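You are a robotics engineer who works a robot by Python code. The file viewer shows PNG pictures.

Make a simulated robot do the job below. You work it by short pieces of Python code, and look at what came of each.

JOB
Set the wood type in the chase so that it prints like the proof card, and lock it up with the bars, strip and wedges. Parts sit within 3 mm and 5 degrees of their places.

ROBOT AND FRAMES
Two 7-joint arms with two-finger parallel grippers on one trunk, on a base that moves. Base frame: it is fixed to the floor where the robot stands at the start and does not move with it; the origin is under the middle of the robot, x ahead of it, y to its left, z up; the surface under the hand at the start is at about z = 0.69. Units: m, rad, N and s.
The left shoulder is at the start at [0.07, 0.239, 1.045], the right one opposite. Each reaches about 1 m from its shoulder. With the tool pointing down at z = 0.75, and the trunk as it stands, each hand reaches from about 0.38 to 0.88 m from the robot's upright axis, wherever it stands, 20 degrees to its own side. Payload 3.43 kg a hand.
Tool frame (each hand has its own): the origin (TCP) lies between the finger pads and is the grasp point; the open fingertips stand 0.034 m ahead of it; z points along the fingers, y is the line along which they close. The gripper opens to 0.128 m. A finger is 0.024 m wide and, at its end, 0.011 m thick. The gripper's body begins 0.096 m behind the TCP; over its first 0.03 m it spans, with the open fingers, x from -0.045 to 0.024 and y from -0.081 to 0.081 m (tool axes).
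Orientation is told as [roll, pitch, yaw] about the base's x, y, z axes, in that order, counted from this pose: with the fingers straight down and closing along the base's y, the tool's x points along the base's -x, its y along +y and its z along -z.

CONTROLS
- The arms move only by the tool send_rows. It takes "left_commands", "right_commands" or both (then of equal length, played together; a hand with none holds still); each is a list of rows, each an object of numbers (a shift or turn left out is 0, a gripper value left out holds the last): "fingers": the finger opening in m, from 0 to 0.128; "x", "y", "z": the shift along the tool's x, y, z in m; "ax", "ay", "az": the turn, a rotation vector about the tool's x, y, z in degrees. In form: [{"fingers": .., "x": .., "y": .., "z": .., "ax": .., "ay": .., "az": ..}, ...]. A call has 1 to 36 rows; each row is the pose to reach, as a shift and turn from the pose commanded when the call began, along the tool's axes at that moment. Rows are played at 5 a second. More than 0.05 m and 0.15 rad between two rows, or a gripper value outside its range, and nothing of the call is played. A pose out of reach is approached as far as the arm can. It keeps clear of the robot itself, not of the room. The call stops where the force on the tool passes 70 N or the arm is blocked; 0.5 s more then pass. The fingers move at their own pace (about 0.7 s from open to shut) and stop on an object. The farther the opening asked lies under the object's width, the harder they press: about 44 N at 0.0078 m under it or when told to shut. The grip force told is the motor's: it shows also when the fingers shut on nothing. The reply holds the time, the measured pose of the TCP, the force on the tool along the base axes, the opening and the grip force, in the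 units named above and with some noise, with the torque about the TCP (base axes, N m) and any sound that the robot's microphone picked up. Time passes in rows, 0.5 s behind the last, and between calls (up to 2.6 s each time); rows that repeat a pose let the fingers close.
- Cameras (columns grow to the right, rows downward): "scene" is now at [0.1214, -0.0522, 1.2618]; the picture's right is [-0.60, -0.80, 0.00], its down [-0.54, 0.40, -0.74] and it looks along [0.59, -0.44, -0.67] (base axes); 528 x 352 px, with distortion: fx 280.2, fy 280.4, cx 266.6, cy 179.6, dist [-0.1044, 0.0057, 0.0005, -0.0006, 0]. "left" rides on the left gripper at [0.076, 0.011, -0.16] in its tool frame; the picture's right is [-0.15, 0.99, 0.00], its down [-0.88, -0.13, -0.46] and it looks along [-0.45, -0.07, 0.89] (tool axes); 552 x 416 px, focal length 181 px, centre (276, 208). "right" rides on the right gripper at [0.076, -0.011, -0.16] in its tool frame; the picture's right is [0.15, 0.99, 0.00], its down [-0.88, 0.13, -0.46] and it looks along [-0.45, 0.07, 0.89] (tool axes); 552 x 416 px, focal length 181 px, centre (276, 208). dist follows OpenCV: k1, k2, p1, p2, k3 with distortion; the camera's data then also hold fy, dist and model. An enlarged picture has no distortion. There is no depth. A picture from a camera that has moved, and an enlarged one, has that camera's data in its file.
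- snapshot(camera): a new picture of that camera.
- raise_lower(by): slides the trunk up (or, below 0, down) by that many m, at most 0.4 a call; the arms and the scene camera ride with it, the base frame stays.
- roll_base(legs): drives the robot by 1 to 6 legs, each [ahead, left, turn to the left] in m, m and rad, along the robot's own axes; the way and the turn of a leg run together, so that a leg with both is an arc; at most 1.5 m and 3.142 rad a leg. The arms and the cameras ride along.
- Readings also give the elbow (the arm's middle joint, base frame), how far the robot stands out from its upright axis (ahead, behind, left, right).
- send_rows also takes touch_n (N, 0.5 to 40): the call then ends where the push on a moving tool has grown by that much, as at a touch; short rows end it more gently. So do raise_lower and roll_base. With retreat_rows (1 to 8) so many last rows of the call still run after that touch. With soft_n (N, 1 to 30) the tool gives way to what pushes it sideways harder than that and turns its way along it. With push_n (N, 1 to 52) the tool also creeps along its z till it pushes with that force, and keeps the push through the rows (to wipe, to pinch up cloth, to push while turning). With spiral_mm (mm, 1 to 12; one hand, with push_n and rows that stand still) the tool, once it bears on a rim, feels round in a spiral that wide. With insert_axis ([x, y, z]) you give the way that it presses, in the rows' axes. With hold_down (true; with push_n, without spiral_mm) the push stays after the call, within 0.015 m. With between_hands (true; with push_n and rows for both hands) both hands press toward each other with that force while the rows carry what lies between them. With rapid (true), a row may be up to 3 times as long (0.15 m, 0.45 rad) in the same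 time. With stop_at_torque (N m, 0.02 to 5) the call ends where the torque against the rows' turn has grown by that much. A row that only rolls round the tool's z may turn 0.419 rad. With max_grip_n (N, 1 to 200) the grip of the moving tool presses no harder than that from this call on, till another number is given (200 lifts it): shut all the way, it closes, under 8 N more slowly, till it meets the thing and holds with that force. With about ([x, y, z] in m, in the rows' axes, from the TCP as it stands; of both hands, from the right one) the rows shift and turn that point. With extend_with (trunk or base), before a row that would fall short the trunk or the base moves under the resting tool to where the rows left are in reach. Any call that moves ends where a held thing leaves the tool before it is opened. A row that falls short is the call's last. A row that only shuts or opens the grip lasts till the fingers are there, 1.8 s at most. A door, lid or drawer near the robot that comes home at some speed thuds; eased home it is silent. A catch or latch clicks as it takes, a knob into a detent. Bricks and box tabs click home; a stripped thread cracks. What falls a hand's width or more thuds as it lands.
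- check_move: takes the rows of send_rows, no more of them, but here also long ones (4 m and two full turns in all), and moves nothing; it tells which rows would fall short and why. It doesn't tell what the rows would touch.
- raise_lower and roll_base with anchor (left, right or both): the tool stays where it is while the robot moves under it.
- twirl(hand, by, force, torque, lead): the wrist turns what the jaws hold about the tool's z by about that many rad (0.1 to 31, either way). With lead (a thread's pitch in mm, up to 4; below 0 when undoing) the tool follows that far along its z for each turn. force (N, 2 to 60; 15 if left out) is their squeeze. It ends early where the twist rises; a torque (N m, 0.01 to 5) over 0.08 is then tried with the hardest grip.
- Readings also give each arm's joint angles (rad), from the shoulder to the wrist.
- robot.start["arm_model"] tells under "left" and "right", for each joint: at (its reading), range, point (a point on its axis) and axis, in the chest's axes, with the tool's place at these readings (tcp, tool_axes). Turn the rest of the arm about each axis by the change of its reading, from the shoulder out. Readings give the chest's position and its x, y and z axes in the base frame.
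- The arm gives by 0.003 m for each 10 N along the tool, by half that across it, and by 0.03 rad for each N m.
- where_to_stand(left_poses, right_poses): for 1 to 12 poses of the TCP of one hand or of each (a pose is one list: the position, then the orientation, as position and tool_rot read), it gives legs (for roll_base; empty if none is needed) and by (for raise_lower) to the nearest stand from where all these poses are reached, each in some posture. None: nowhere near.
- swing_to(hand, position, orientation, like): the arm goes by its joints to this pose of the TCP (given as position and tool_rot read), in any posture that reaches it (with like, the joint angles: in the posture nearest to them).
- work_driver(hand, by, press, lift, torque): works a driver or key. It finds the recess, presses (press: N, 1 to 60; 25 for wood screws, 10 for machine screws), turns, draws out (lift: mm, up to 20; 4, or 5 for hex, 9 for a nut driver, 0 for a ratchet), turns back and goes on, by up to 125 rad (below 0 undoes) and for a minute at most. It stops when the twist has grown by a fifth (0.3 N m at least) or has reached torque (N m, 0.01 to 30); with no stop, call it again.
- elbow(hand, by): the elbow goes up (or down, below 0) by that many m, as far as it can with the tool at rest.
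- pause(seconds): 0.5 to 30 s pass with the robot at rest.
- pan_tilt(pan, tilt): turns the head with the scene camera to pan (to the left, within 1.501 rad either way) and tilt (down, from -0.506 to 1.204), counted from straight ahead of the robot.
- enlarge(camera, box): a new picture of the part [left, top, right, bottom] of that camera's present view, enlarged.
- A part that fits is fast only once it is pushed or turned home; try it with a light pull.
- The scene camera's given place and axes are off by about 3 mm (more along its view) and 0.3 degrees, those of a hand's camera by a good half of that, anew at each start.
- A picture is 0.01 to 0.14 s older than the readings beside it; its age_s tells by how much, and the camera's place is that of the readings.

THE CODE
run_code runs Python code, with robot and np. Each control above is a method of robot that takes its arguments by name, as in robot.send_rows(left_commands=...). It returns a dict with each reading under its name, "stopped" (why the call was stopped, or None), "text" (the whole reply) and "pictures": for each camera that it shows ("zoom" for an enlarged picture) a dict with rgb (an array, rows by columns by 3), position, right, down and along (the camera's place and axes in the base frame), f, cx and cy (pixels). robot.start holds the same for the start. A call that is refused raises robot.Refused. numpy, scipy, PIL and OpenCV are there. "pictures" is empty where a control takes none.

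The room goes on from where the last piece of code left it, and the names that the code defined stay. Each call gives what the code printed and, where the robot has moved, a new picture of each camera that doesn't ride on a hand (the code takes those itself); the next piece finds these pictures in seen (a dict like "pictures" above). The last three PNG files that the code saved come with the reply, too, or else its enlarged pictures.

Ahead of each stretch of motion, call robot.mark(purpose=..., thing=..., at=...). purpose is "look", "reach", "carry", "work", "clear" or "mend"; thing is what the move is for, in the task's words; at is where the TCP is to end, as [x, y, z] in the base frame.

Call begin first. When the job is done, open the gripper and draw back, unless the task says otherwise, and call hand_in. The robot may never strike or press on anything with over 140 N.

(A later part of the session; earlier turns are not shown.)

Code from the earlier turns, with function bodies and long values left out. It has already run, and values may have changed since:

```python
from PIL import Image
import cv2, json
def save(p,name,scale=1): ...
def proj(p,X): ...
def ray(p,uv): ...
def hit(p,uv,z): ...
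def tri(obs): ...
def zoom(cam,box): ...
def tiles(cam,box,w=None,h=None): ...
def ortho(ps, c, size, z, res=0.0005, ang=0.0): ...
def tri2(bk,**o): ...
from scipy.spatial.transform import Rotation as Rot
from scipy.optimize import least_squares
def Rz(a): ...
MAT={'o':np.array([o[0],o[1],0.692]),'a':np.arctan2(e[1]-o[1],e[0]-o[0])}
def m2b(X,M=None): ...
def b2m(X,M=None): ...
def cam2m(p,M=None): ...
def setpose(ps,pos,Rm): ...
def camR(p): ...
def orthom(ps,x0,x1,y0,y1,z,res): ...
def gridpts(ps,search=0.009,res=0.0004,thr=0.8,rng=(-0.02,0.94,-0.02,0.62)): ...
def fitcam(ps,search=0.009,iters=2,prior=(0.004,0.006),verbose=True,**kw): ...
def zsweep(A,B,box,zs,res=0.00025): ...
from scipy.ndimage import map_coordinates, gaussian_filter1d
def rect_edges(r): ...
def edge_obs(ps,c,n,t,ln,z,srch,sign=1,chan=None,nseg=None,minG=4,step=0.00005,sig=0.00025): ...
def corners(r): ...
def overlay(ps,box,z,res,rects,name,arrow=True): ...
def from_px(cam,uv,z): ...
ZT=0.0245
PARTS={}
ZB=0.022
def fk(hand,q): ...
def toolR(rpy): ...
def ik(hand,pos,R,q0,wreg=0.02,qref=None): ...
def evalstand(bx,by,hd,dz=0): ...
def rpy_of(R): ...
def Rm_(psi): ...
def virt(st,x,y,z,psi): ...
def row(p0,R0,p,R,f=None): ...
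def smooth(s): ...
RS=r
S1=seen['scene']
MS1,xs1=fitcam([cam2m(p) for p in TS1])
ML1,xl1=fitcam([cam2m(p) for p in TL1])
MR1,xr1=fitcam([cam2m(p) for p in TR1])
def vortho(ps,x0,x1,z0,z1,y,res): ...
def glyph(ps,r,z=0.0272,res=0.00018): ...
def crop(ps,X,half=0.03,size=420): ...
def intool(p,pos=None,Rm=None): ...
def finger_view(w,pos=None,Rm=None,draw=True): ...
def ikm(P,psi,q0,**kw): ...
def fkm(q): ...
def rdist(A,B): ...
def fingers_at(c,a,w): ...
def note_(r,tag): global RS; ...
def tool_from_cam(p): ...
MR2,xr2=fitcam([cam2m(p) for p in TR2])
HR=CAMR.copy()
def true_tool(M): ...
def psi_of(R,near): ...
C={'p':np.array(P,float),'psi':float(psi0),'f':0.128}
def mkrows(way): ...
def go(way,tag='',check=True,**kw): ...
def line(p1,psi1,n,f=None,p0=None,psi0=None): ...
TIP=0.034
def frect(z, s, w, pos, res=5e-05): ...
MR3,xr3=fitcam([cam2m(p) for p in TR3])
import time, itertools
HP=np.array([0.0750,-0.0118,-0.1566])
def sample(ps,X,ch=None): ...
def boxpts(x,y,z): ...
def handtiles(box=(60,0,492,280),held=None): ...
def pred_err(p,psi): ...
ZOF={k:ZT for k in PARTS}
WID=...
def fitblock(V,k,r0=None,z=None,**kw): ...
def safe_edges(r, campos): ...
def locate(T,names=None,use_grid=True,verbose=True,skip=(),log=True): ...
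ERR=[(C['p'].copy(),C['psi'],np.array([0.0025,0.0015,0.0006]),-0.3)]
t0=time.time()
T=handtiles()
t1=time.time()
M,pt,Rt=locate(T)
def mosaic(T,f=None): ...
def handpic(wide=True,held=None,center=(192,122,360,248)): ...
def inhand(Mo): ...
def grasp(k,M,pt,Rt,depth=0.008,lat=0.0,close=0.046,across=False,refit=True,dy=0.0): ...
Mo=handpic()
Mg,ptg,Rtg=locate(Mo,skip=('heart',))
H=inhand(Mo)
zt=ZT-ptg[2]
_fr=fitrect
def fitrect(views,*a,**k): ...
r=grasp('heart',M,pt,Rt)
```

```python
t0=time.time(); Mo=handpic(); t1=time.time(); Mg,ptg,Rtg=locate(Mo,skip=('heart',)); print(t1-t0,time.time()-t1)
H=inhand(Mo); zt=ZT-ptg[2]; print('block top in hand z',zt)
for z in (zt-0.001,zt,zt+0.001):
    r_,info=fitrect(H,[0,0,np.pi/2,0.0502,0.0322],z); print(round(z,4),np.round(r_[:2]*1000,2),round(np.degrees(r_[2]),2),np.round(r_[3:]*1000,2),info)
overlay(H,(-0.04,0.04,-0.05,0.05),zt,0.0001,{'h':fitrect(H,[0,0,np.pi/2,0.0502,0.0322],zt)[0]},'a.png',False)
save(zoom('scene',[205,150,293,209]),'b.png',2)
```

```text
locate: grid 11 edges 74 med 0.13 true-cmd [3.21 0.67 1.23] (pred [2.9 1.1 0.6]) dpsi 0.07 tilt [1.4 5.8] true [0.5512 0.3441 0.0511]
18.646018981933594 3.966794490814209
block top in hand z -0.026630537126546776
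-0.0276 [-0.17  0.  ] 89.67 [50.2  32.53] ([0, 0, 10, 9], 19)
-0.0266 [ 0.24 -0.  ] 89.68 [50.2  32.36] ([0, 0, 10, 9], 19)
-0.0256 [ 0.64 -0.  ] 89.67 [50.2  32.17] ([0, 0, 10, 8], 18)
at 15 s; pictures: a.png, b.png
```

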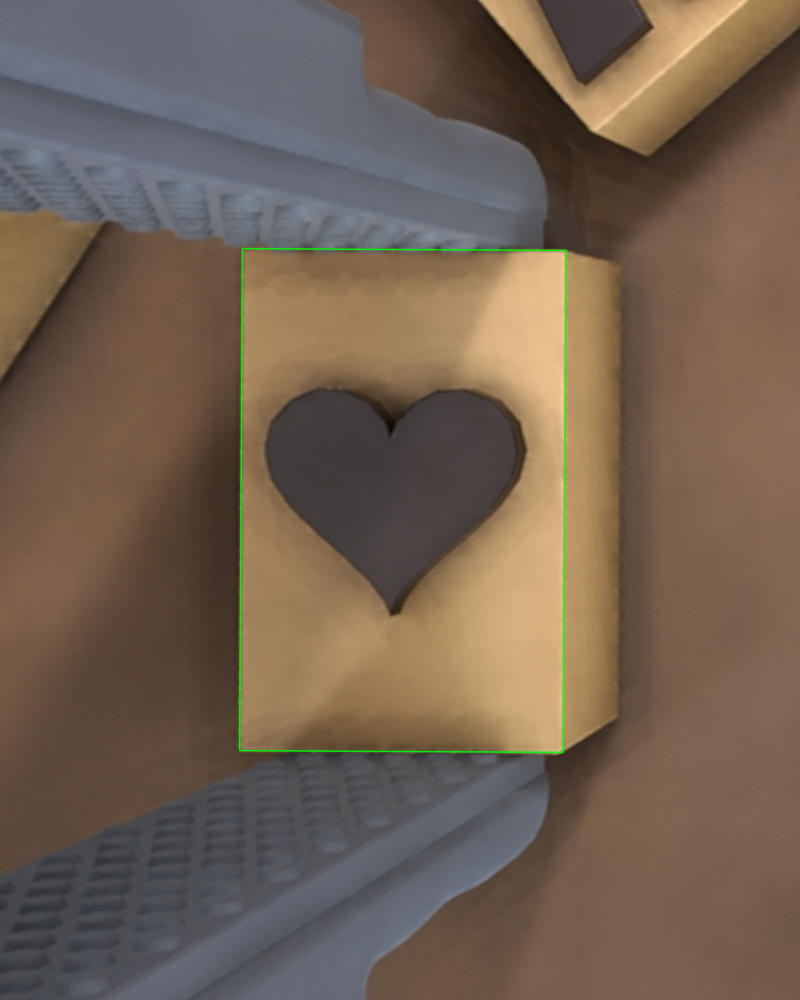

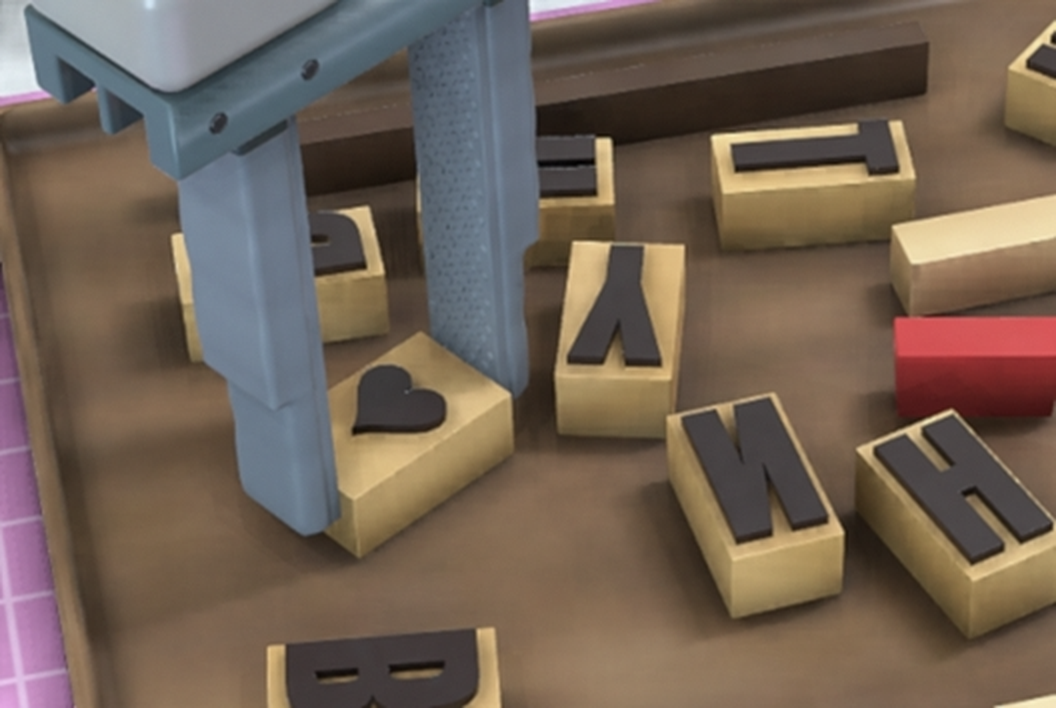

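```python
def scenefit(box=(95,200,330,352),verbose=True):
    T=tiles('scene',box); Mo=mosaic(T); M,x=fitcam([cam2m(p) for p in Mo],search=0.006,verbose=verbose,rng=(0.1,0.75,-0.02,0.32)); return M
MSn=scenefit()
def scene_at(X,M,pad=(44,29)):
    c=proj(setpose([S1],M[0]['position'],camR(M[0]))[0],X); c=np.clip(c,pad,np.array([528,352])-pad-1)
    return setpose([zoom('scene',[c[0]-pad[0],c[1]-pad[1],c[0]+pad[0],c[1]+pad[1]+1])],M[0]['position'],camR(M[0]))[0]
def draw(p,polys,scale=2,name=None):
    img=cv2.resize(p['rgb'],None,fx=scale,fy=scale,interpolation=cv2.INTER_CUBIC)
    for P,col in polys: cv2.polylines(img,[np.round((proj(p,P)*scale-0.5)*16).astype(np.int32)],False,col,1,cv2.LINE_AA,4)
    if name: Image.fromarray(img).save(name)
    return img
def fingerpolys(pt,Rt,w):
    out=[]
    for s in(-1,1):
        P=np.array([[.012,s*w/2,0],[.012,s*w/2,.034],[-.012,s*w/2,.034],[-.012,s*(w/2+.011),.034],[.012,s*(w/2+.011),.034],[.012,s*w/2,.034]])
        out.append((pt+P@Rt.T,(255,0,0)))
    return out
z=scene_at([0.551,0.344,0.03],MSn); cs=corners(PARTS['heart'])
draw(z,fingerpolys(ptg,Rtg,0.0502)+[(np.c_[cs[[0,1,2,3,0]],np.full(5,zz)],(0,255,0)) for zz in(ZT,0.004)],2.5,'a.png')
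ZC=0.0186
for V,n in((MS1,'S1'),(MSn,'Sn'),(ML1,'L1'),(MR1,'R1'),(MR2,'R2')):
    r0=[0.3347,0.1243,np.radians(2),0.1905,0.2366]
    r_,info=fitrect(V,r0,ZC,sign=0,chan=[0.6,-0.3,0.3],edges=tuple(i for i,(c,nn,t,l) in enumerate(rect_edges(r0))),srchs=(0.001,0.0006)); print(n,np.round(r_[:2],5),round(np.degrees(r_[2]),3),np.round(r_[3:]*1000,2),info)
```

```text
n 72 rms mm [0.18  0.113] dpos mm [1.43 2.55 2.61] drot deg [-0.301  0.123  0.062]
S1 [0.33421 0.12352] 2.008 [191.27 237.04] ([46, 47, 38, 38], 169)
Sn [0.33458 0.12356] 1.975 [192.31 236.96] ([43, 47, 38, 38], 166)
L1 [0.33434 0.12378] 2.088 [190.98 236.66] ([47, 45, 34, 2], 128)
R1 [0.33435 0.1241 ] 2.027 [191.26 237.57] ([34, 45, 1, 38], 118)
R2 [0.33402 0.12372] 2.003 [190.93 236.33] ([39, 35, 38, 0], 120)
at 15 s; pictures: a.png
```

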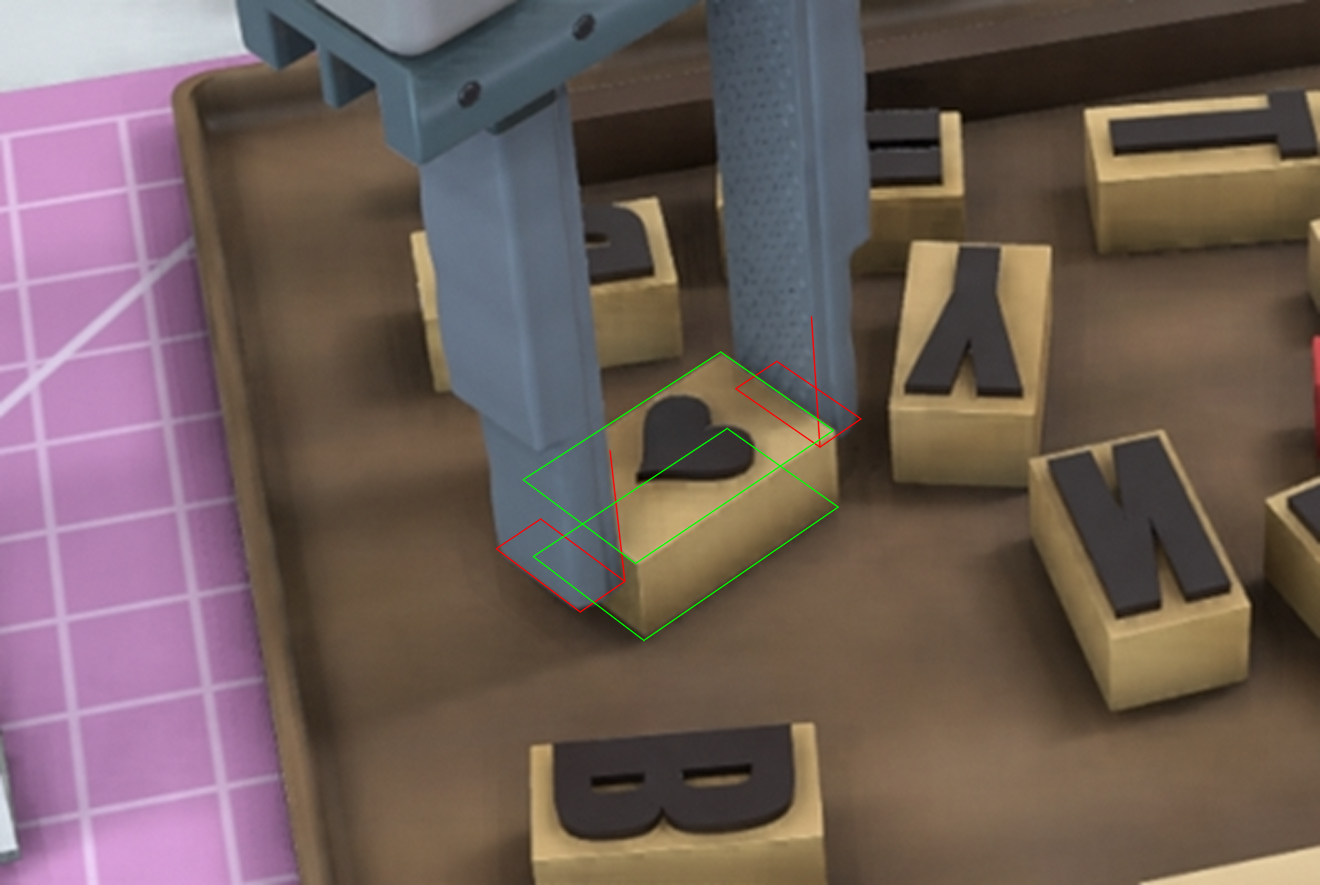

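```python
CHASE=np.array([0.3342,0.1237,np.radians(2.0),0.191,0.2365])
def c2m(u,v):
    a=CHASE[2]; return CHASE[:2]+u*np.array([np.cos(a),np.sin(a)])+v*np.array([-np.sin(a),np.cos(a)])
def m2c(P):
    a=CHASE[2]; d=np.asarray(P)[...,:2]-CHASE[:2]; return np.stack([d@np.array([np.cos(a),np.sin(a)]),d@np.array([-np.sin(a),np.cos(a)])],-1)
def trap(n,ramp=3):
    v=np.minimum(np.minimum(np.arange(1,n+1)-0.4,np.arange(n,0,-1)-0.4)/ramp,1.0); return np.cumsum(v)/v.sum()
def fly(p1,psi1,up,down,f=None,p0=None,psi0=None,arch=0.022,vmax=0.042,wmax=8.3,via=None):
    # rise by up, arch over, come down by down; all in commanded mat coordinates
    p0=np.array(C['p'] if p0 is None else p0,float); psi0=C['psi'] if psi0 is None else psi0; p1=np.array(p1,float); way=[]
    ups=(0.2,0.58,1.0) if up>0.017 else ((0.35,1.0) if up>0 else ())
    for s in ups: way.append((p0+[0,0,up*s],psi0,None))
    a=p0+[0,0,up]; b=p1+[0,0,down]; D=np.linalg.norm(b-a)*(1.1 if via is not None else 1)
    n=5
    while max(np.diff(np.r_[0,trap(n)]))*max(D/vmax,abs(psi1-psi0)/wmax)>1: n+=1
    for i,s in enumerate(trap(n)):
        t=(i+1)/n; P=a+(b-a)*s+[0,0,arch*(1-abs(2*t-1)**3)]
        if via is not None: P=P+np.r_[via,0]*4*s*(1-s)
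        way.append((P,psi0+(psi1-psi0)*s,f if i>=1 else None))
    downs=(0.68,0.38,0.15,0.03,0) if down>0.017 else ((0.5,0.12,0) if down>0 else ())
    for s in downs: way.append((p1+[0,0,down*s],psi1,None))
    return way
def clearance(way,w=0.06):
    # least distance of gripper, camera and wrist from card, bins and case
    best=(9,None)
    cb=np.array([0.4203,0.3068,0]); ct=np.array([0.4138,0.4666,0.257]); cl=np.array([-0.0016,0.2863,0]); ex=(cb-cl)/np.linalg.norm(cb-cl); ey=ct-cb; ey-=ex*(ex@ey); Hh=np.linalg.norm(ey); ey/=Hh; en=np.cross(ex,ey)
    S=[((0.085,-0.012,-0.17),0.03),((0,0,-0.18),0.04),((0,0,-0.236),0.055),((0,0,0.025),0.035)]+[((0,y,-0.12),0.032) for y in(-0.055,0,0.055)]
    for p,psi,_ in way:
        R=Rm_(np.radians(psi))
        for c,rad in S:
            X=p+R@c
            d=X-cl; dc=np.linalg.norm([max(0,d@ex-0.423,-(d@ex)),max(0,d@ey-Hh,-(d@ey)),d@en])
            bx=lambda lo,hi:np.linalg.norm(np.maximum(0,np.maximum(np.array(lo)-X,X-hi)))
            for n,dd in(('card',dc),('bins',bx((0.43,0.515,0.265),(0.96,0.7,0.42))),('case',bx((0.965,0.03,0),(1.16,0.55,0.146)))):
                if dd-rad<best[0]: best=(round(dd-rad,3),n)
    return best
U1,U2=-0.036,0.029
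e,ea=pred_err(C['p'],C['psi'])
tgt=np.r_[c2m(U1,-0.1023+0.016+0.003),0.076]
way=fly(tgt-e,-268,0.026,0.008); print(len(way),clearance(way))
robot.mark(purpose='carry',thing='heart block',at=m2b(np.r_[tgt[:2],0.053]-e).tolist())
r=go(way,'carry heart')
save(robot.snapshot(camera='right')['pictures']['right'],'a.png',2)
```

```text
35 (0.062, 'card')
[carry heart] t=23.4 stop=None read-cmd=[ 0.5  0.7 -0.1] F=[ 0.5  0.1 -0.6] w=0.0491 g=17.3 q=[ 1.67  0.23 -1.8   2.07 -1.58  1.34  2.16] elbow=[0.59 0.21 0.39]
    {"right joints allow a turn about the tool's z of": [0.873, -5.061]}
at 23 s; pictures: scene, a.png
```

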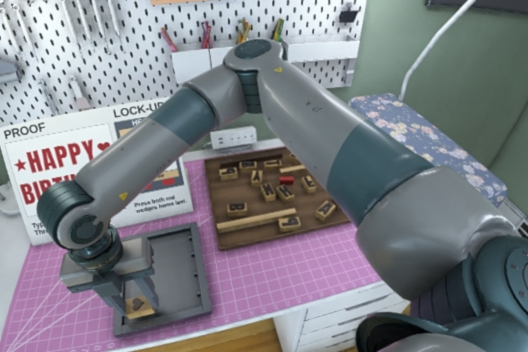

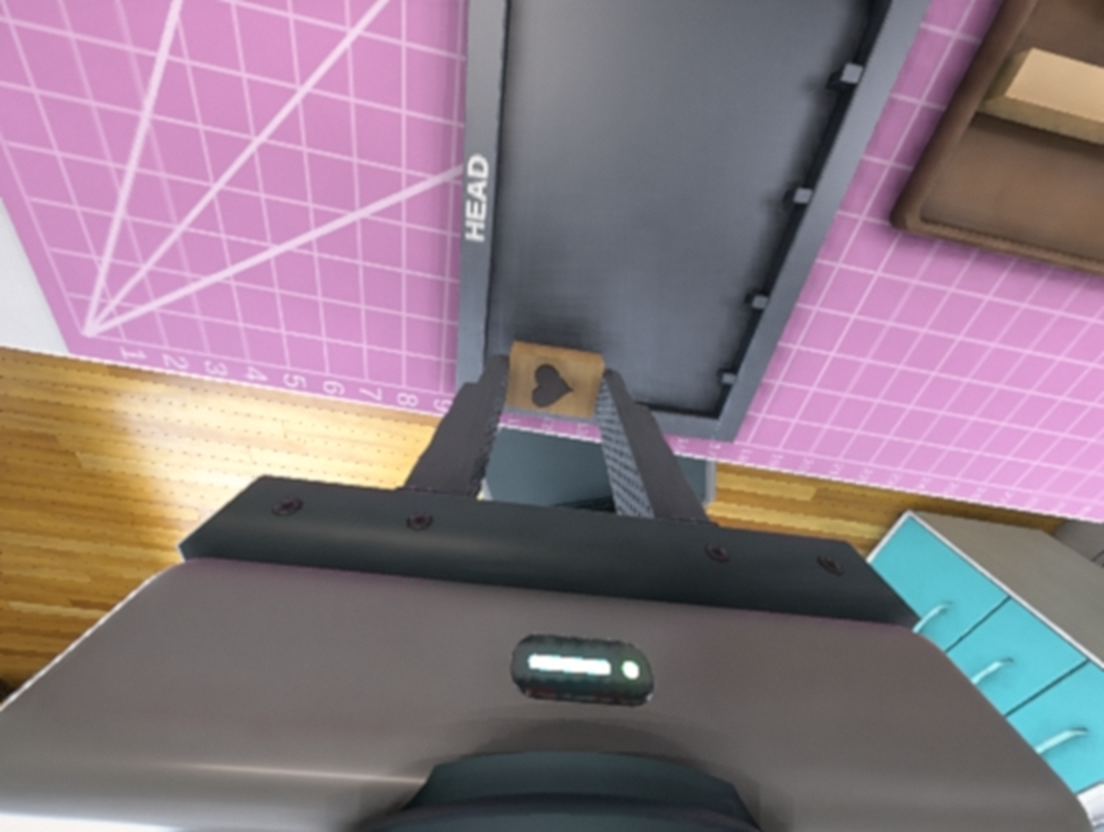

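```python
ZH=zt
def heldbox(W,x=0.0,zt=-0.0266,L=0.05): return boxpts((x-W/2-.001,x+W/2+.001),(-L/2-.001,L/2+.001),(-zt-0.003,-zt+0.021))
Mo=handpic()
Mg,ptg,Rtg=locate(Mo,names=('bar1',))
H=inhand(Mo)
rh,info=fitrect(H,[0,0,np.pi/2,0.0502,0.0322],ZH); print('in hand',np.round(rh[:2]*1000,2),round(np.degrees(rh[2]),2),np.round(rh[3:]*1000,2),info)
def chaseview(M,u0,u1,v0,v1,z,res,gamma=1.0):
    c=c2m((u0+u1)/2,(v0+v1)/2); img,bk=ortho(M,c,(u1-u0+1e-9,v1-v0+1e-9),z,res,CHASE[2]+np.pi/2)
    return (255*(img/255.)**gamma).astype(np.uint8)
Image.fromarray(chaseview(Mg,-0.105,0.105,-0.125,0.065,ZC,0.00018,0.8)).save('a.png')
def profile(M,axis,c,rng,z=None,half=0.012):
    z=ZC if z is None else z
    s=np.arange(c-half,c+half,0.00005); t=np.linspace(*rng,60)
    U,V=(np.broadcast_arrays(s[None,:],t[:,None]) if axis=='u' else np.broadcast_arrays(t[:,None],s[None,:]))
    P=c2m(U[...,None],V[...,None]); I,ok=sample(M,np.concatenate([P,np.full(U.shape+(1,),z)],-1)); return s,I.mean(0)
def peaks(s,I,n=5):
    g=gaussian_filter1d(I.mean(1),3,order=1)*10; idx=[i for i in range(1,len(g)-1) if abs(g[i])>=abs(g[i-1]) and abs(g[i])>abs(g[i+1]) and abs(g[i])>3]
    idx=sorted(sorted(idx,key=lambda i:-abs(g[i]))[:n]); return [(round(s[i]*1000,2),int(g[i])) for i in idx]
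print('cam in chase',m2c(Mg[0]['position']),Mg[0]['position'][2])
print('head',peaks(*profile(Mg,'u',-0.085,(0.025,0.045),half=0.015)))
print('head',peaks(*profile(Mg,'u',-0.085,(-0.07,-0.04),half=0.015)))
print('foot',peaks(*profile(Mg,'u',0.085,(-0.015,0.015),half=0.018)))
print('near',peaks(*profile(Mg,'v',-0.108,(0.02,0.06),half=0.016)))
for V,n in((MR2,'R2'),(MR3,'R3'),(MS1,'S1'),(ML1,'L1')):
    print(n,m2c(V[0]['position']),V[0]['position'][2],'far',peaks(*profile(V,'v',0.108,(0.02,0.06),half=0.016)))
```

```text
locate: grid 59 edges 0 med 0.08 true-cmd [2.41 1.17 0.46] (pred [3.  1.  0.8]) dpsi 0.20 tilt [ 4.3 -2.7] true [0.3005 0.0394 0.0756]
in hand [ 0.37 -0.  ] 89.69 [50.2  32.73] ([0, 0, 10, 4], 15)
cam in chase [-0.049337   -0.00767911] 0.23195987917730457
head [(-95.9, -9), (-95.25, 23), (-81.05, -15), (-80.15, -28), (-77.8, 13)]
head [(-98.8, -7), (-95.25, 11), (-80.9, -14), (-80.15, -19), (-77.75, 9)]
foot [(79.2, 22), (80.25, 9), (81.1, 10), (95.65, 13), (99.25, 4)]
near [(-103.75, -10), (-102.65, -14), (-97.6, 8), (-94.8, 7), (-94.2, 6)]
R2 [0.28801917 0.13916398] 0.29167918793562103 far [(102.3, 102), (103.25, -72), (117.75, -10), (118.25, 20), (119.0, -18)]
R3 [0.27129088 0.15146409] 0.2359247030561766 far [(102.2, 116), (103.05, -83), (117.55, -10), (118.0, 22), (119.75, -18)]
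S1 [ 0.13463515 -0.36490686] 0.5702848536853411 far [(101.85, 33), (104.1, -8), (118.35, 15)]
L1 [-0.29997479 -0.1740115 ] 0.5081527209743663 far [(95.35, -10), (102.35, 26), (103.25, 23), (104.15, -10), (118.4, 17)]
at 23 s; pictures: a.png
```

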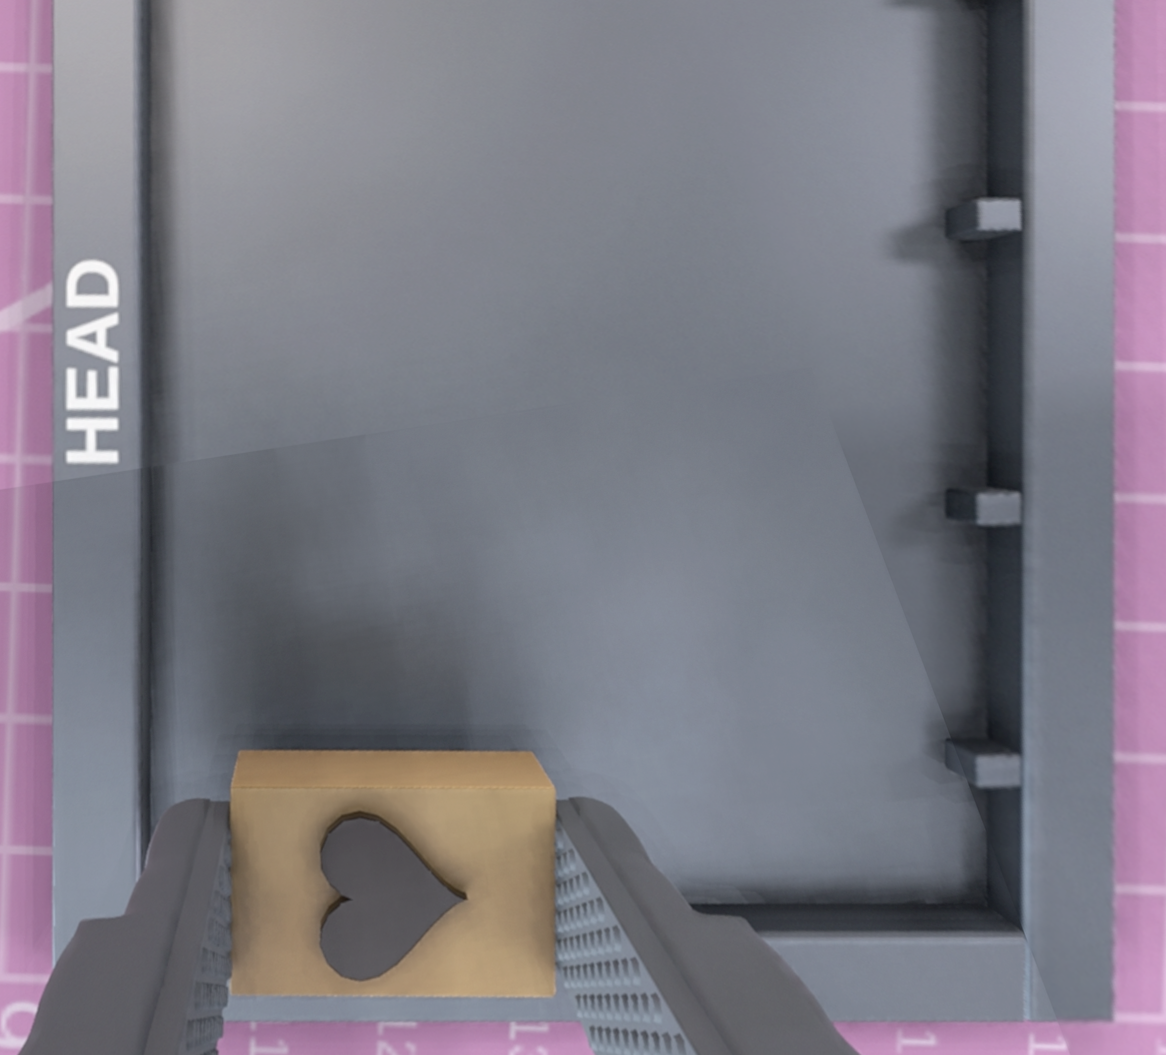

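```python
VN,VF,UH,UF=-0.1031,0.1025,-0.0803,0.0801
U1=UH+0.0185+0.025; U2=U1+0.050+0.015
def held_pose(pt,Rt,rh,zh):
    F=np.diag([1.,-1,-1]); X=pt+Rt@F@np.array([rh[0],rh[1],zh]); a=np.radians(psi_of(Rt,C['psi']))+rh[2]
    da=(np.degrees(a-CHASE[2])+90)%180-90
    return m2c(X),X[2],da
uv,zz,da=held_pose(ptg,Rtg,rh,ZH); print(uv*1000,zz,da,U1,U2)
def cvec(du,dv,dz=0.0): return np.r_[c2m(du,dv)-CHASE[:2],dz]
d=cvec(U1-uv[0],VN+0.016+0.002-uv[1],0.0075+0.0206-zz); print(d*1000)
p0=C['p'].copy(); ps0=C['psi']
way=[(p0+d*[a,a,b],ps0-da*a,None) for a,b in((0.7,0.15),(1,0.42),(1,0.72),(1,0.92),(1,1),(1,1))]
r=go(way,'lower heart')
Mo=handpic(); Mg,ptg,Rtg=locate(Mo,names=('bar1',))
rh,info=fitrect(inhand(Mo),[0,0,np.pi/2,0.0502,0.0322],ZH); print('in hand',np.round(rh[:2]*1000,2),round(np.degrees(rh[2]),2),np.round(rh[3:]*1000,2),info)
uv,zz,da=held_pose(ptg,Rtg,rh,ZH); print(uv*1000,zz,da)
Image.fromarray(chaseview(Mg,-0.105,0.105,-0.125,0.045,ZC,0.00018,0.8)).save('a.png')
print('head',peaks(*profile(Mg,'u',-0.085,(-0.055,-0.04),half=0.015)))
print('foot',peaks(*profile(Mg,'u',0.085,(-0.015,0.015),half=0.018)))
print('near',peaks(*profile(Mg,'v',-0.108,(0.03,0.06),half=0.016)))
```

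```text
[-36.50766846 -82.78760443] 0.048993884479036354 -0.10651720502715989 -0.03679999999999999 0.02820000000000001
[ -0.21145202  -2.32118914 -20.89388448]
[lower heart] t=24.7 stop=None read-cmd=[-0.6 -0.9 -0.6] F=[0.5 0.7 0. ] w=0.0491 g=17.1 q=[ 1.66  0.22 -1.84  2.07 -1.62  1.31  2.17] elbow=[0.58 0.2  0.38]
    {"right joints allow a turn about the tool's z of": [0.873, -5.061]}
  locate: grid 52 edges 0 med 0.08 true-cmd [2.96 1.33 0.86] (pred [2.4 1.2 0.5]) dpsi 0.08 tilt [ 4.8 -3. ] true [0.3008 0.0372 0.0551]
in hand [ 0.19 -0.  ] 89.76 [50.2  32.31] ([0, 0, 10, 8], 18)
[-36.23584131 -85.15378684] 0.02849970288880498 -0.059543557299434724
head [(-95.7, -12), (-95.3, 10), (-81.0, -10), (-79.8, -25), (-75.2, 9)]
foot [(71.85, -4), (79.15, 22), (80.15, 10), (81.15, 12), (95.6, 17)]
near [(-103.7, -18), (-102.55, -20), (-97.2, 13), (-94.9, 8), (-94.65, 8)]
at 25 s; pictures: scene, a.png
```

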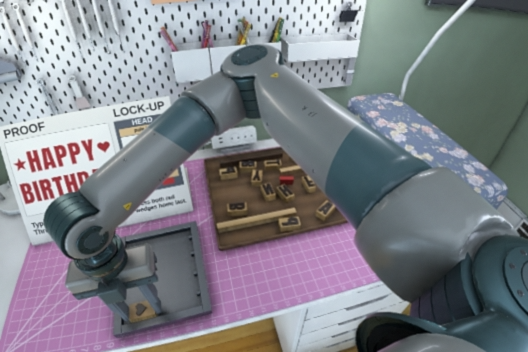

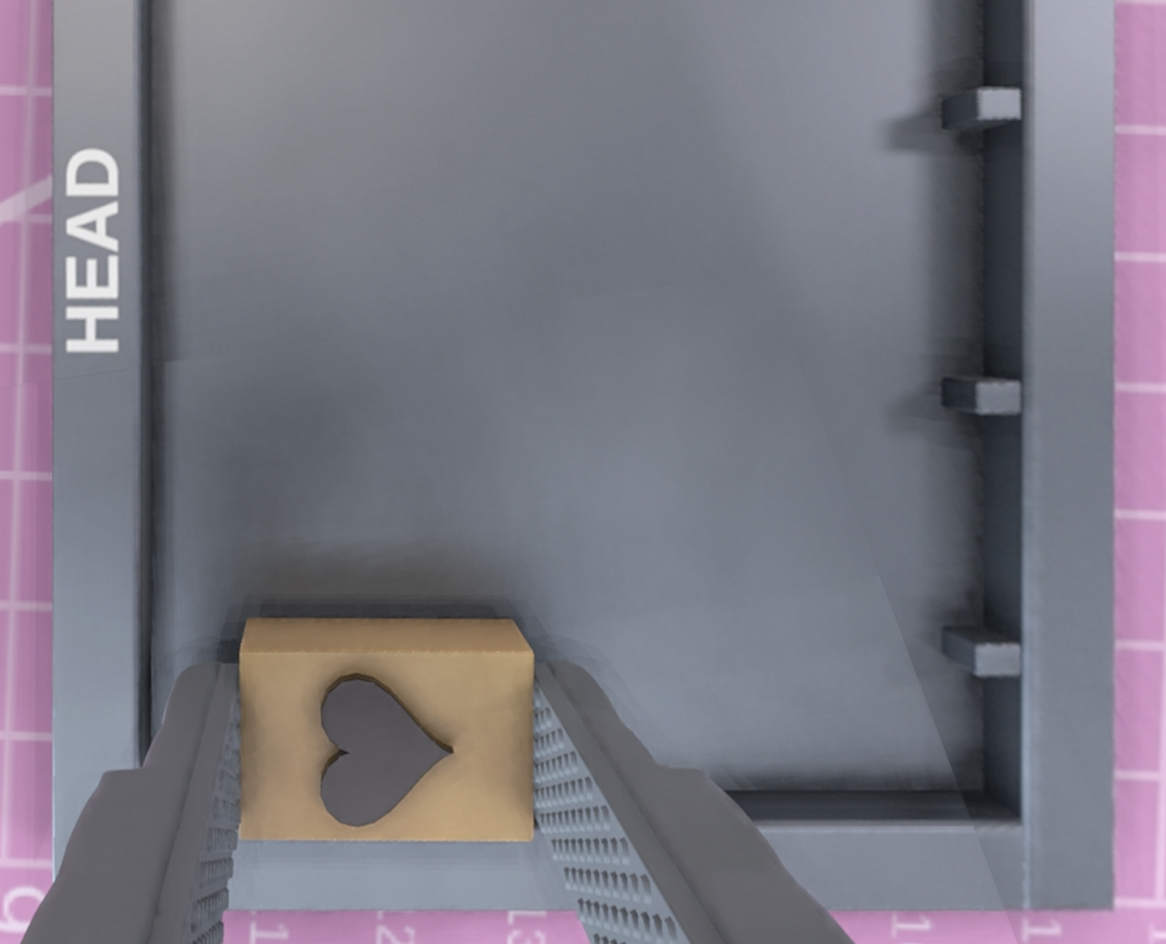

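```python
p0=C['p'].copy(); ps0=C['psi']; d=cvec(-0.0003,-0.0025,-0.0027)
way=[(p0+d*[a,a,b],ps0,None) for a,b in((0.6,0.15),(1,0.35),(1,0.8),(1,1),(1,1),(1,1))]
r=go(way,'seat heart'); print(np.array(r['right_mean force'])@Rz(MAT['a']),r['right_torque'])
Mo=handpic(); Mg,ptg,Rtg=locate(Mo,names=('bar1',),log=False)
rh,info=fitrect(inhand(Mo),[0,0,np.pi/2,0.0502,0.0322],ZH); print('in hand',np.round(rh[:2]*1000,2),round(np.degrees(rh[2]),2),np.round(rh[3:]*1000,2),info)
uv,zz,da=held_pose(ptg,Rtg,rh,ZH); print(uv*1000,zz,da)
print('near',peaks(*profile(Mg,'v',-0.108,(0.03,0.06),half=0.016)))
z=scene_at([0.30,0.04,0.02],MSn); draw(z,[],2,'a.png');
```

```text
[seat heart] t=25.9 stop=None read-cmd=[1.5 1.8 0.2] F=[1.3 1.9 2.7] w=0.0491 g=17.2 q=[ 1.65  0.22 -1.84  2.07 -1.62  1.31  2.18] elbow=[0.58 0.2  0.38]
    {'left_mean force': [0.47, 0.12, -0.01], 'right_mean force': [1.61, -1.58, 3.24], "right joints allow a turn about the tool's z of": [0.873, -5.061]}
[0.89652706 2.06996116 3.24      ] [-0.01, -0.08, 0.09]
  locate: grid 52 edges 0 med 0.08 true-cmd [2.84 2.17 1.57] (pred [2.7 1.3 0.7]) dpsi 0.17 tilt [3.9 1. ] true [0.3005 0.0356 0.0531]
in hand [ 0.19 -0.  ] 89.81 [50.2  32.34] ([0, 0, 10, 8], 18)
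[-36.64013411 -86.69266168] 0.026510044697269662 0.08450012925055717
near [(-104.85, 9), (-103.7, -19), (-102.6, -21), (-97.3, 12), (-94.75, 7)]
at 26 s; pictures: scene, a.png
```

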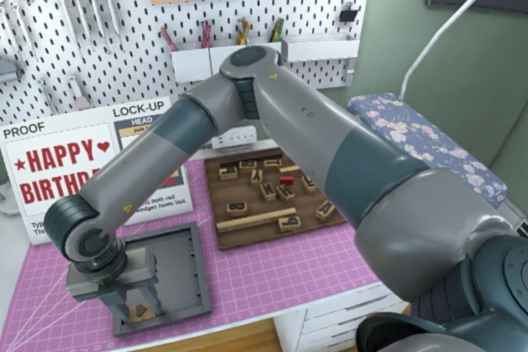

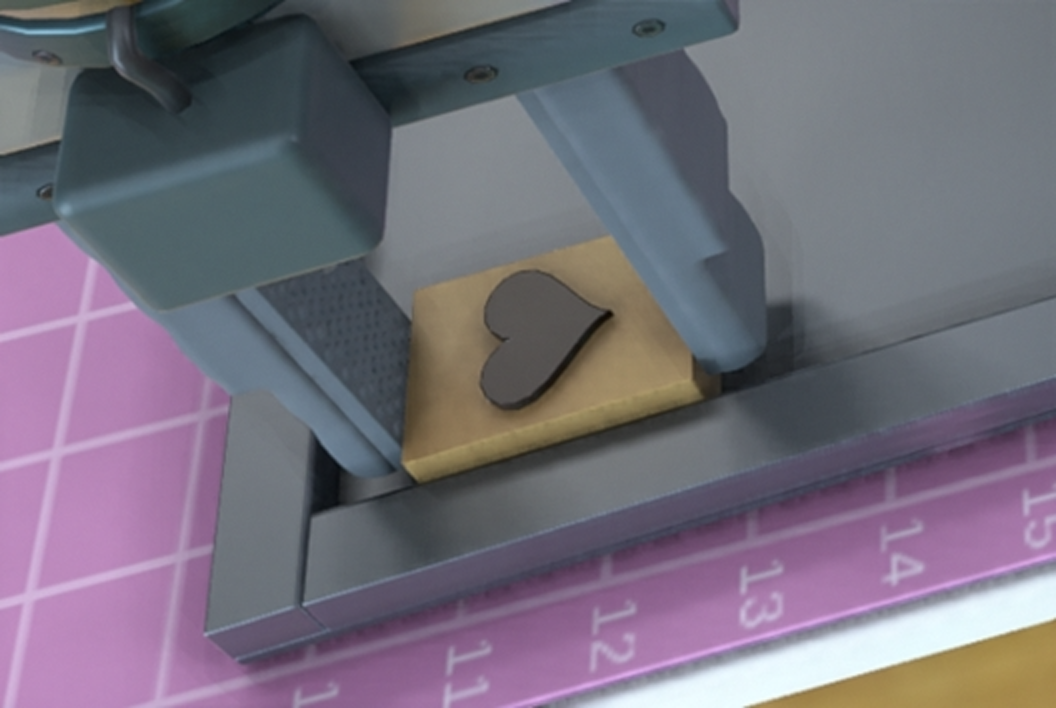

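```python
ZS=0.0265
PLACED={}
def topick(k,psi_near,opening=0.057,lat=0.0,release=0.054,across=False,hz=0.040,via=None,up=0.017):
    r0=PARTS[k]; want=np.degrees(r0[2])+(0 if across else 90); want=psi_near+((want-psi_near+90)%180-90)
    ux=np.array([np.cos(np.radians(want)),np.sin(np.radians(want))]); tgt=np.r_[r0[:2]+lat*ux,hz+TIP]
    e,ea=pred_err(tgt,want)
    if release is not None:
        robot.mark(purpose='clear',thing=NAME[HELD[0]],at=m2b(C['p']+[0,0,up]).tolist())
        pre=[(C['p'].copy(),C['psi'],release)]
    else: pre=[]
    robot.mark(purpose='reach',thing=NAME[k],at=m2b(tgt-e-[0,0,0.023]).tolist())
    way=pre+fly(tgt-e,want-ea,up,0.010,f=opening,via=via); cl=clearance(way); print('  rows',len(way),'clearance',cl); assert cl[0]>0.005
    return go(way,'to '+k)
NAME={k:('letter '+k[0] if k[0].isupper() else k+' block') for k in PARTS}; NAME.update(bar1='pale bar',bar2='pale bar',strip='dark strip',w1='red wedge',w2='red wedge')
HELD=['heart']; PLACED['heart']=np.array([*c2m(*uv),CHASE[2]+np.pi,0.0502,0.0322]); del PARTS['heart']
r=topick('Y2',-185)
def survey(names=None,show=True,cam='scene'):
    global MSn
    if cam=='scene': M=MSn=scenefit(box=(60,215,260,352),verbose=False)
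    else:
        Mo=mosaic(tiles('left',(95,95,275,225))); M,x=fitcam([cam2m(p) for p in Mo],search=0.008,verbose=False,rng=(0.0,0.6,-0.02,0.3))
    out={}
    for k in names or PLACED:
        r0=PLACED[k]; zz=ZS if k in WID else ZPL[k]
        r_,info=fitrect(M,r0,zz,srchs=(0.0015,0.0008),chan=([1,0,0] if k[0]=='w' else None)); out[k]=r_
        uv=m2c(r_[:2])*1000; da=(np.degrees(r_[2]-CHASE[2])+45)%90-45
        print(f"  {cam} {k}: u {uv[0]:.2f} v {uv[1]:.2f} yaw {da:.2f} size {r_[3]*1000:.1f}x{r_[4]*1000:.1f} v-edges {uv[1]-r_[4]*500:.2f} {uv[1]+r_[4]*500:.2f}",info[0])
    if show: Image.fromarray(chaseview(M,-0.105,0.105,-0.125,0.125,ZS,0.00025,0.9)).save('s.png' if cam=='scene' else 'l.png')
    return out
survey(); survey(cam='left',show=False)
Mo=handpic(); M,pt,Rt=locate(Mo)
def showpick(k,M,pt,Rt,w,name='a.png'):
    c=PARTS[k][:2]; F={'f%d'%i:np.array([*(pt[:2]+s*Rt[:2,1]*(w/2+0.0055)),np.arctan2(Rt[1,1],Rt[0,1]),0.011,0.024]) for i,s in enumerate((1,-1))}
    overlay(M,(c[0]-0.07,c[0]+0.07,c[1]-0.06,c[1]+0.06),ZOF[k],0.0002,{k:PARTS[k],**F},name,False)
showpick('Y2',M,pt,Rt,0.057)
```

```text
rows 24 clearance (0.037, 'case')
[to Y2] t=32.4 stop=None read-cmd=[ 0.9  1.1 -1.7] F=[ 0.3 -0.2 -0.5] w=0.0571 g=0.0 q=[ 1.83  1.74 -1.91  2.06 -1.64  1.52 -0.78] elbow=[ 1.09 -0.09  0.33]
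    {"right joints allow a turn about the tool's z of": [3.665, -2.094]}
  scene heart: u -36.29 v -86.49 yaw 0.11 size 50.2x32.3 v-edges -102.63 -70.36 [6, 6, 10, 10]
  left heart: u -36.53 v -87.25 yaw 0.03 size 50.2x33.7 v-edges -104.08 -70.41 [6, 6, 9, 10]
  locate: grid 30 edges 85 med 0.15 true-cmd [ 6.11  1.95 -0.9 ] (pred [2.9 1.1 0.8]) dpsi -0.14 tilt [-3.9 -2.4] true [0.8988 0.1867 0.0723]
at 32 s; pictures: scene, s.png, a.png
```

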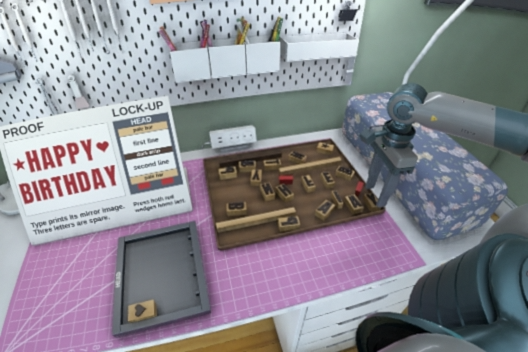

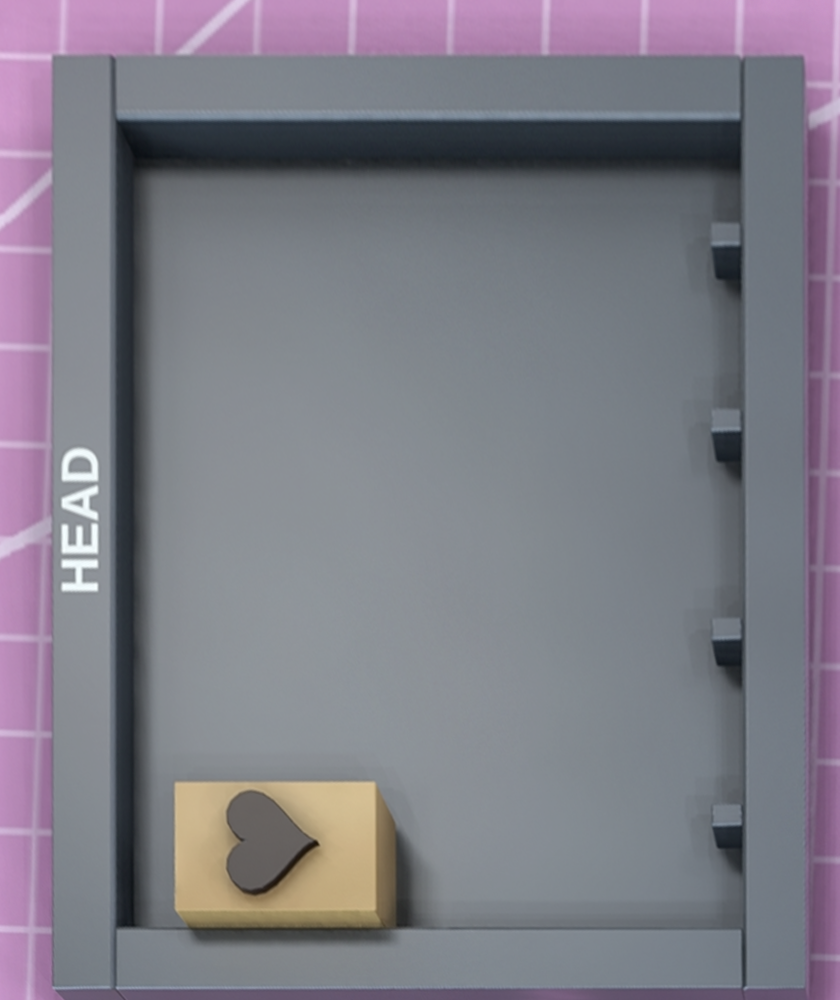

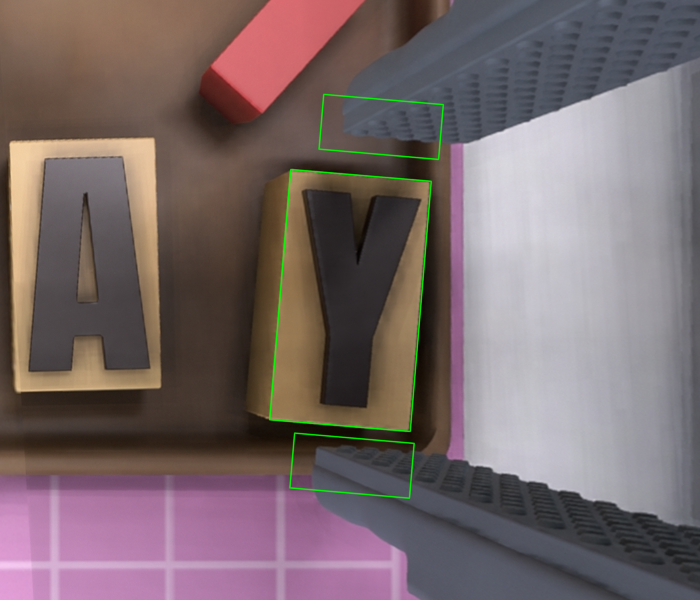

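```python
def after_grasp(k,lat=0.0,show=True):
    global HELD,ZH,RH
    Mo=handpic(); Mg,ptg,Rtg=locate(Mo,skip=(k,))
    r0=PARTS[k]; ZH=ZOF[k]-ptg[2]; H=inhand(Mo)
    a=r0[2]-np.radians(psi_of(Rtg,C['psi'])); F=np.diag([1.,-1,-1]); c=F@Rtg.T@(np.r_[r0[:2],ZOF[k]]-ptg)
    RH=measure_held(H,[c[0],0,a,r0[3],r0[4]],ZH); HELD=[k]
    print('  depth %.1f  expected in hand'%((ZH+TIP)*1000),np.round(c[:2]*1000,2),round(np.degrees(a)%360,2))
    if show: overlay(H,(-0.04,0.04,-0.04,0.04),ZH,0.00014,{'h':RH},'h.png',True)
    return Mg,ptg,Rtg
def measure_held(H,r0,zh):
    r_,info=fitrect(H,r0,zh,edges=(2,3),fixL=r0[3],srchs=(0.002,0.0008))
    # use the clean far edge with the known width
    far=2 if np.sin(r0[2])>0 else 3
    r2,info2=fitrect(H,[r_[0],r_[1],r_[2],r0[3],r0[4]],zh,edges=(far,),fixL=r0[3],fixW=r0[4],srchs=(0.0012,0.0006))
    print('  in hand: both edges x %.2f yaw %.2f W %.2f'%(r_[0]*1000,np.degrees(r_[2])%360,r_[4]*1000),info[0],'| far edge x %.2f yaw %.2f'%(r2[0]*1000,np.degrees(r2[2])%360),info2[0])
    r2[1]=0; return r2
r=grasp('Y2',M,pt,Rt,depth=0.0065)
Mg,ptg,Rtg=after_grasp('Y2')
```

```text
refit Y2 [-0.19 -0.04] -0.04 ([5, 5, 10, 10], 30)
  move [ -3.41  -0.89 -20.34] turn 0.08
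[grasp Y2] t=34.3 stop=None read-cmd=[0.7 0.5 0.9] F=[ 0.6 -0.4  0.4] w=0.0492 g=18.0 q=[ 1.8   1.73 -1.94  2.06 -1.67  1.46 -0.77] elbow=[ 1.09 -0.09  0.33]
    {'left_mean force': [-0.07, -0.14, 0.18], 'right_mean force': [0.08, -0.16, 0.14], "right joints allow a turn about the tool's z of": [3.665, -2.094]}
  locate: grid 30 edges 71 med 0.13 true-cmd [5.   2.24 0.71] (pred [ 6.1  1.9 -0.9]) dpsi -0.17 tilt [-2.2  0.1] true [0.8943 0.1862 0.0536]
  in hand: both edges x -1.03 yaw 270.03 W 28.28 [0, 0, 9, 10] | far edge x -1.07 yaw 270.01 [0, 0, 0, 10]
  depth 4.9  expected in hand [-1.38  0.15] 270.07
at 34 s; pictures: scene, h.png
```

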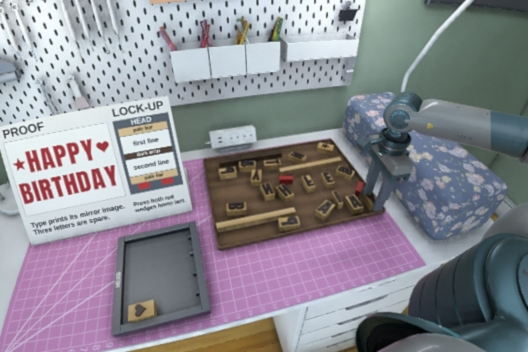

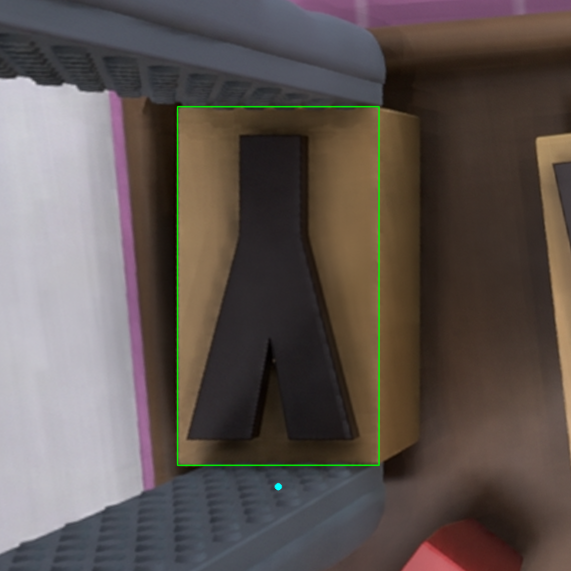

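```python
def tcp_for(u,v,ztop,psi_near,rh=None,zh=None,ang=np.pi):
    rh=RH if rh is None else rh; zh=ZH if zh is None else zh
    want=np.degrees(CHASE[2]+ang-rh[2]); want=psi_near+((want-psi_near+180)%360-180)
    off=Rz(np.radians(want))@np.array([rh[0],rh[1],0])
    return np.r_[c2m(u,v)-off[:2],ztop-zh],want
def carry(k,u,v,psi_near,ztop=None,down=0.033,up=0.027,ang=np.pi,via=None):
    tgt,want=tcp_for(u,v,ZS+0.0022 if ztop is None else ztop,psi_near,ang=ang); assert abs(want-psi_near)<15,want
    e,ea=pred_err(tgt,want); way=fly(tgt-e,want-ea,up,down,arch=0.015,via=via); way.append(way[-1]) if len(way)<36 else None
    cl=clearance(way); print('  rows',len(way),'clearance',cl); assert cl[0]>0.005
    robot.mark(purpose='carry',thing=NAME[k],at=m2b(tgt-e-[0,0,0.002]).tolist())
    return go(way,'carry '+k)
def look_low(nb=None,show=True):
    global RH,LOW
    Mo=handpic(); Mg,ptg,Rtg=locate(Mo,names=('bar1',)); RH=measure_held(inhand(Mo),RH,ZH)
    uv,zz,da=held_pose(ptg,Rtg,RH,ZH); print('  held: u %.2f v %.2f top %.2f yaw %.2f  v-edges %.2f %.2f'%(uv[0]*1000,uv[1]*1000,zz*1000,da,uv[1]*1000-RH[4]*500,uv[1]*1000+RH[4]*500))
    LOW=dict(uv=uv,z=zz,da=da,M=Mg,pt=ptg,Rt=Rtg)
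    for n in ([nb] if isinstance(nb,str) else nb or []):
        r_,info=fitrect(Mg,PLACED[n],ZS,srchs=(0.0012,0.0007)); q=m2c(r_[:2])*1000
        print(f"  neighbour {n}: u {q[0]:.2f} v {q[1]:.2f} yaw {(np.degrees(r_[2]-CHASE[2])+45)%90-45:.2f} size {r_[3]*1000:.1f}x{r_[4]*1000:.1f} v-edges {q[1]-r_[4]*500:.2f} {q[1]+r_[4]*500:.2f}",info[0])
    if show: Image.fromarray(chaseview(Mg,uv[0]-0.06,uv[0]+0.06,uv[1]-0.055,uv[1]+0.055,ZS,0.00015,0.8)).save('a.png')
EDGE=-0.0704
r=carry('Y2',U1,EDGE+0.003+RH[4]/2,-88)
look_low('heart')
```

```text
rows 27 clearance (0.041, 'case')
[carry Y2] t=40.6 stop=None read-cmd=[-0.8 -2.2  1.2] F=[ 0.5 -0.5  0.4] w=0.0492 g=17.1 q=[ 1.67  0.25 -1.85  2.01 -1.59  1.3  -1.06] elbow=[0.59 0.21 0.39]
    {"right joints allow a turn about the tool's z of": [4.014, -1.92]}
  locate: grid 56 edges 0 med 0.08 true-cmd [ 2.69 -0.79  1.85] (pred [2.9 1.2 0.7]) dpsi -0.04 tilt [-0.4 -0.7] true [0.2991 0.0661 0.0589]
  in hand: both edges x -0.95 yaw 270.07 W 28.13 [0, 0, 7, 10] | far edge x -0.92 yaw 270.11 [0, 0, 0, 10]
  held: u -37.11 v -55.41 top 29.83 yaw 0.07  v-edges -69.51 -41.31
  neighbour heart: u -36.56 v -86.69 yaw 0.08 size 50.4x32.2 v-edges -102.79 -70.59 [6, 6, 0, 9]
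at 41 s; pictures: scene, a.png
```

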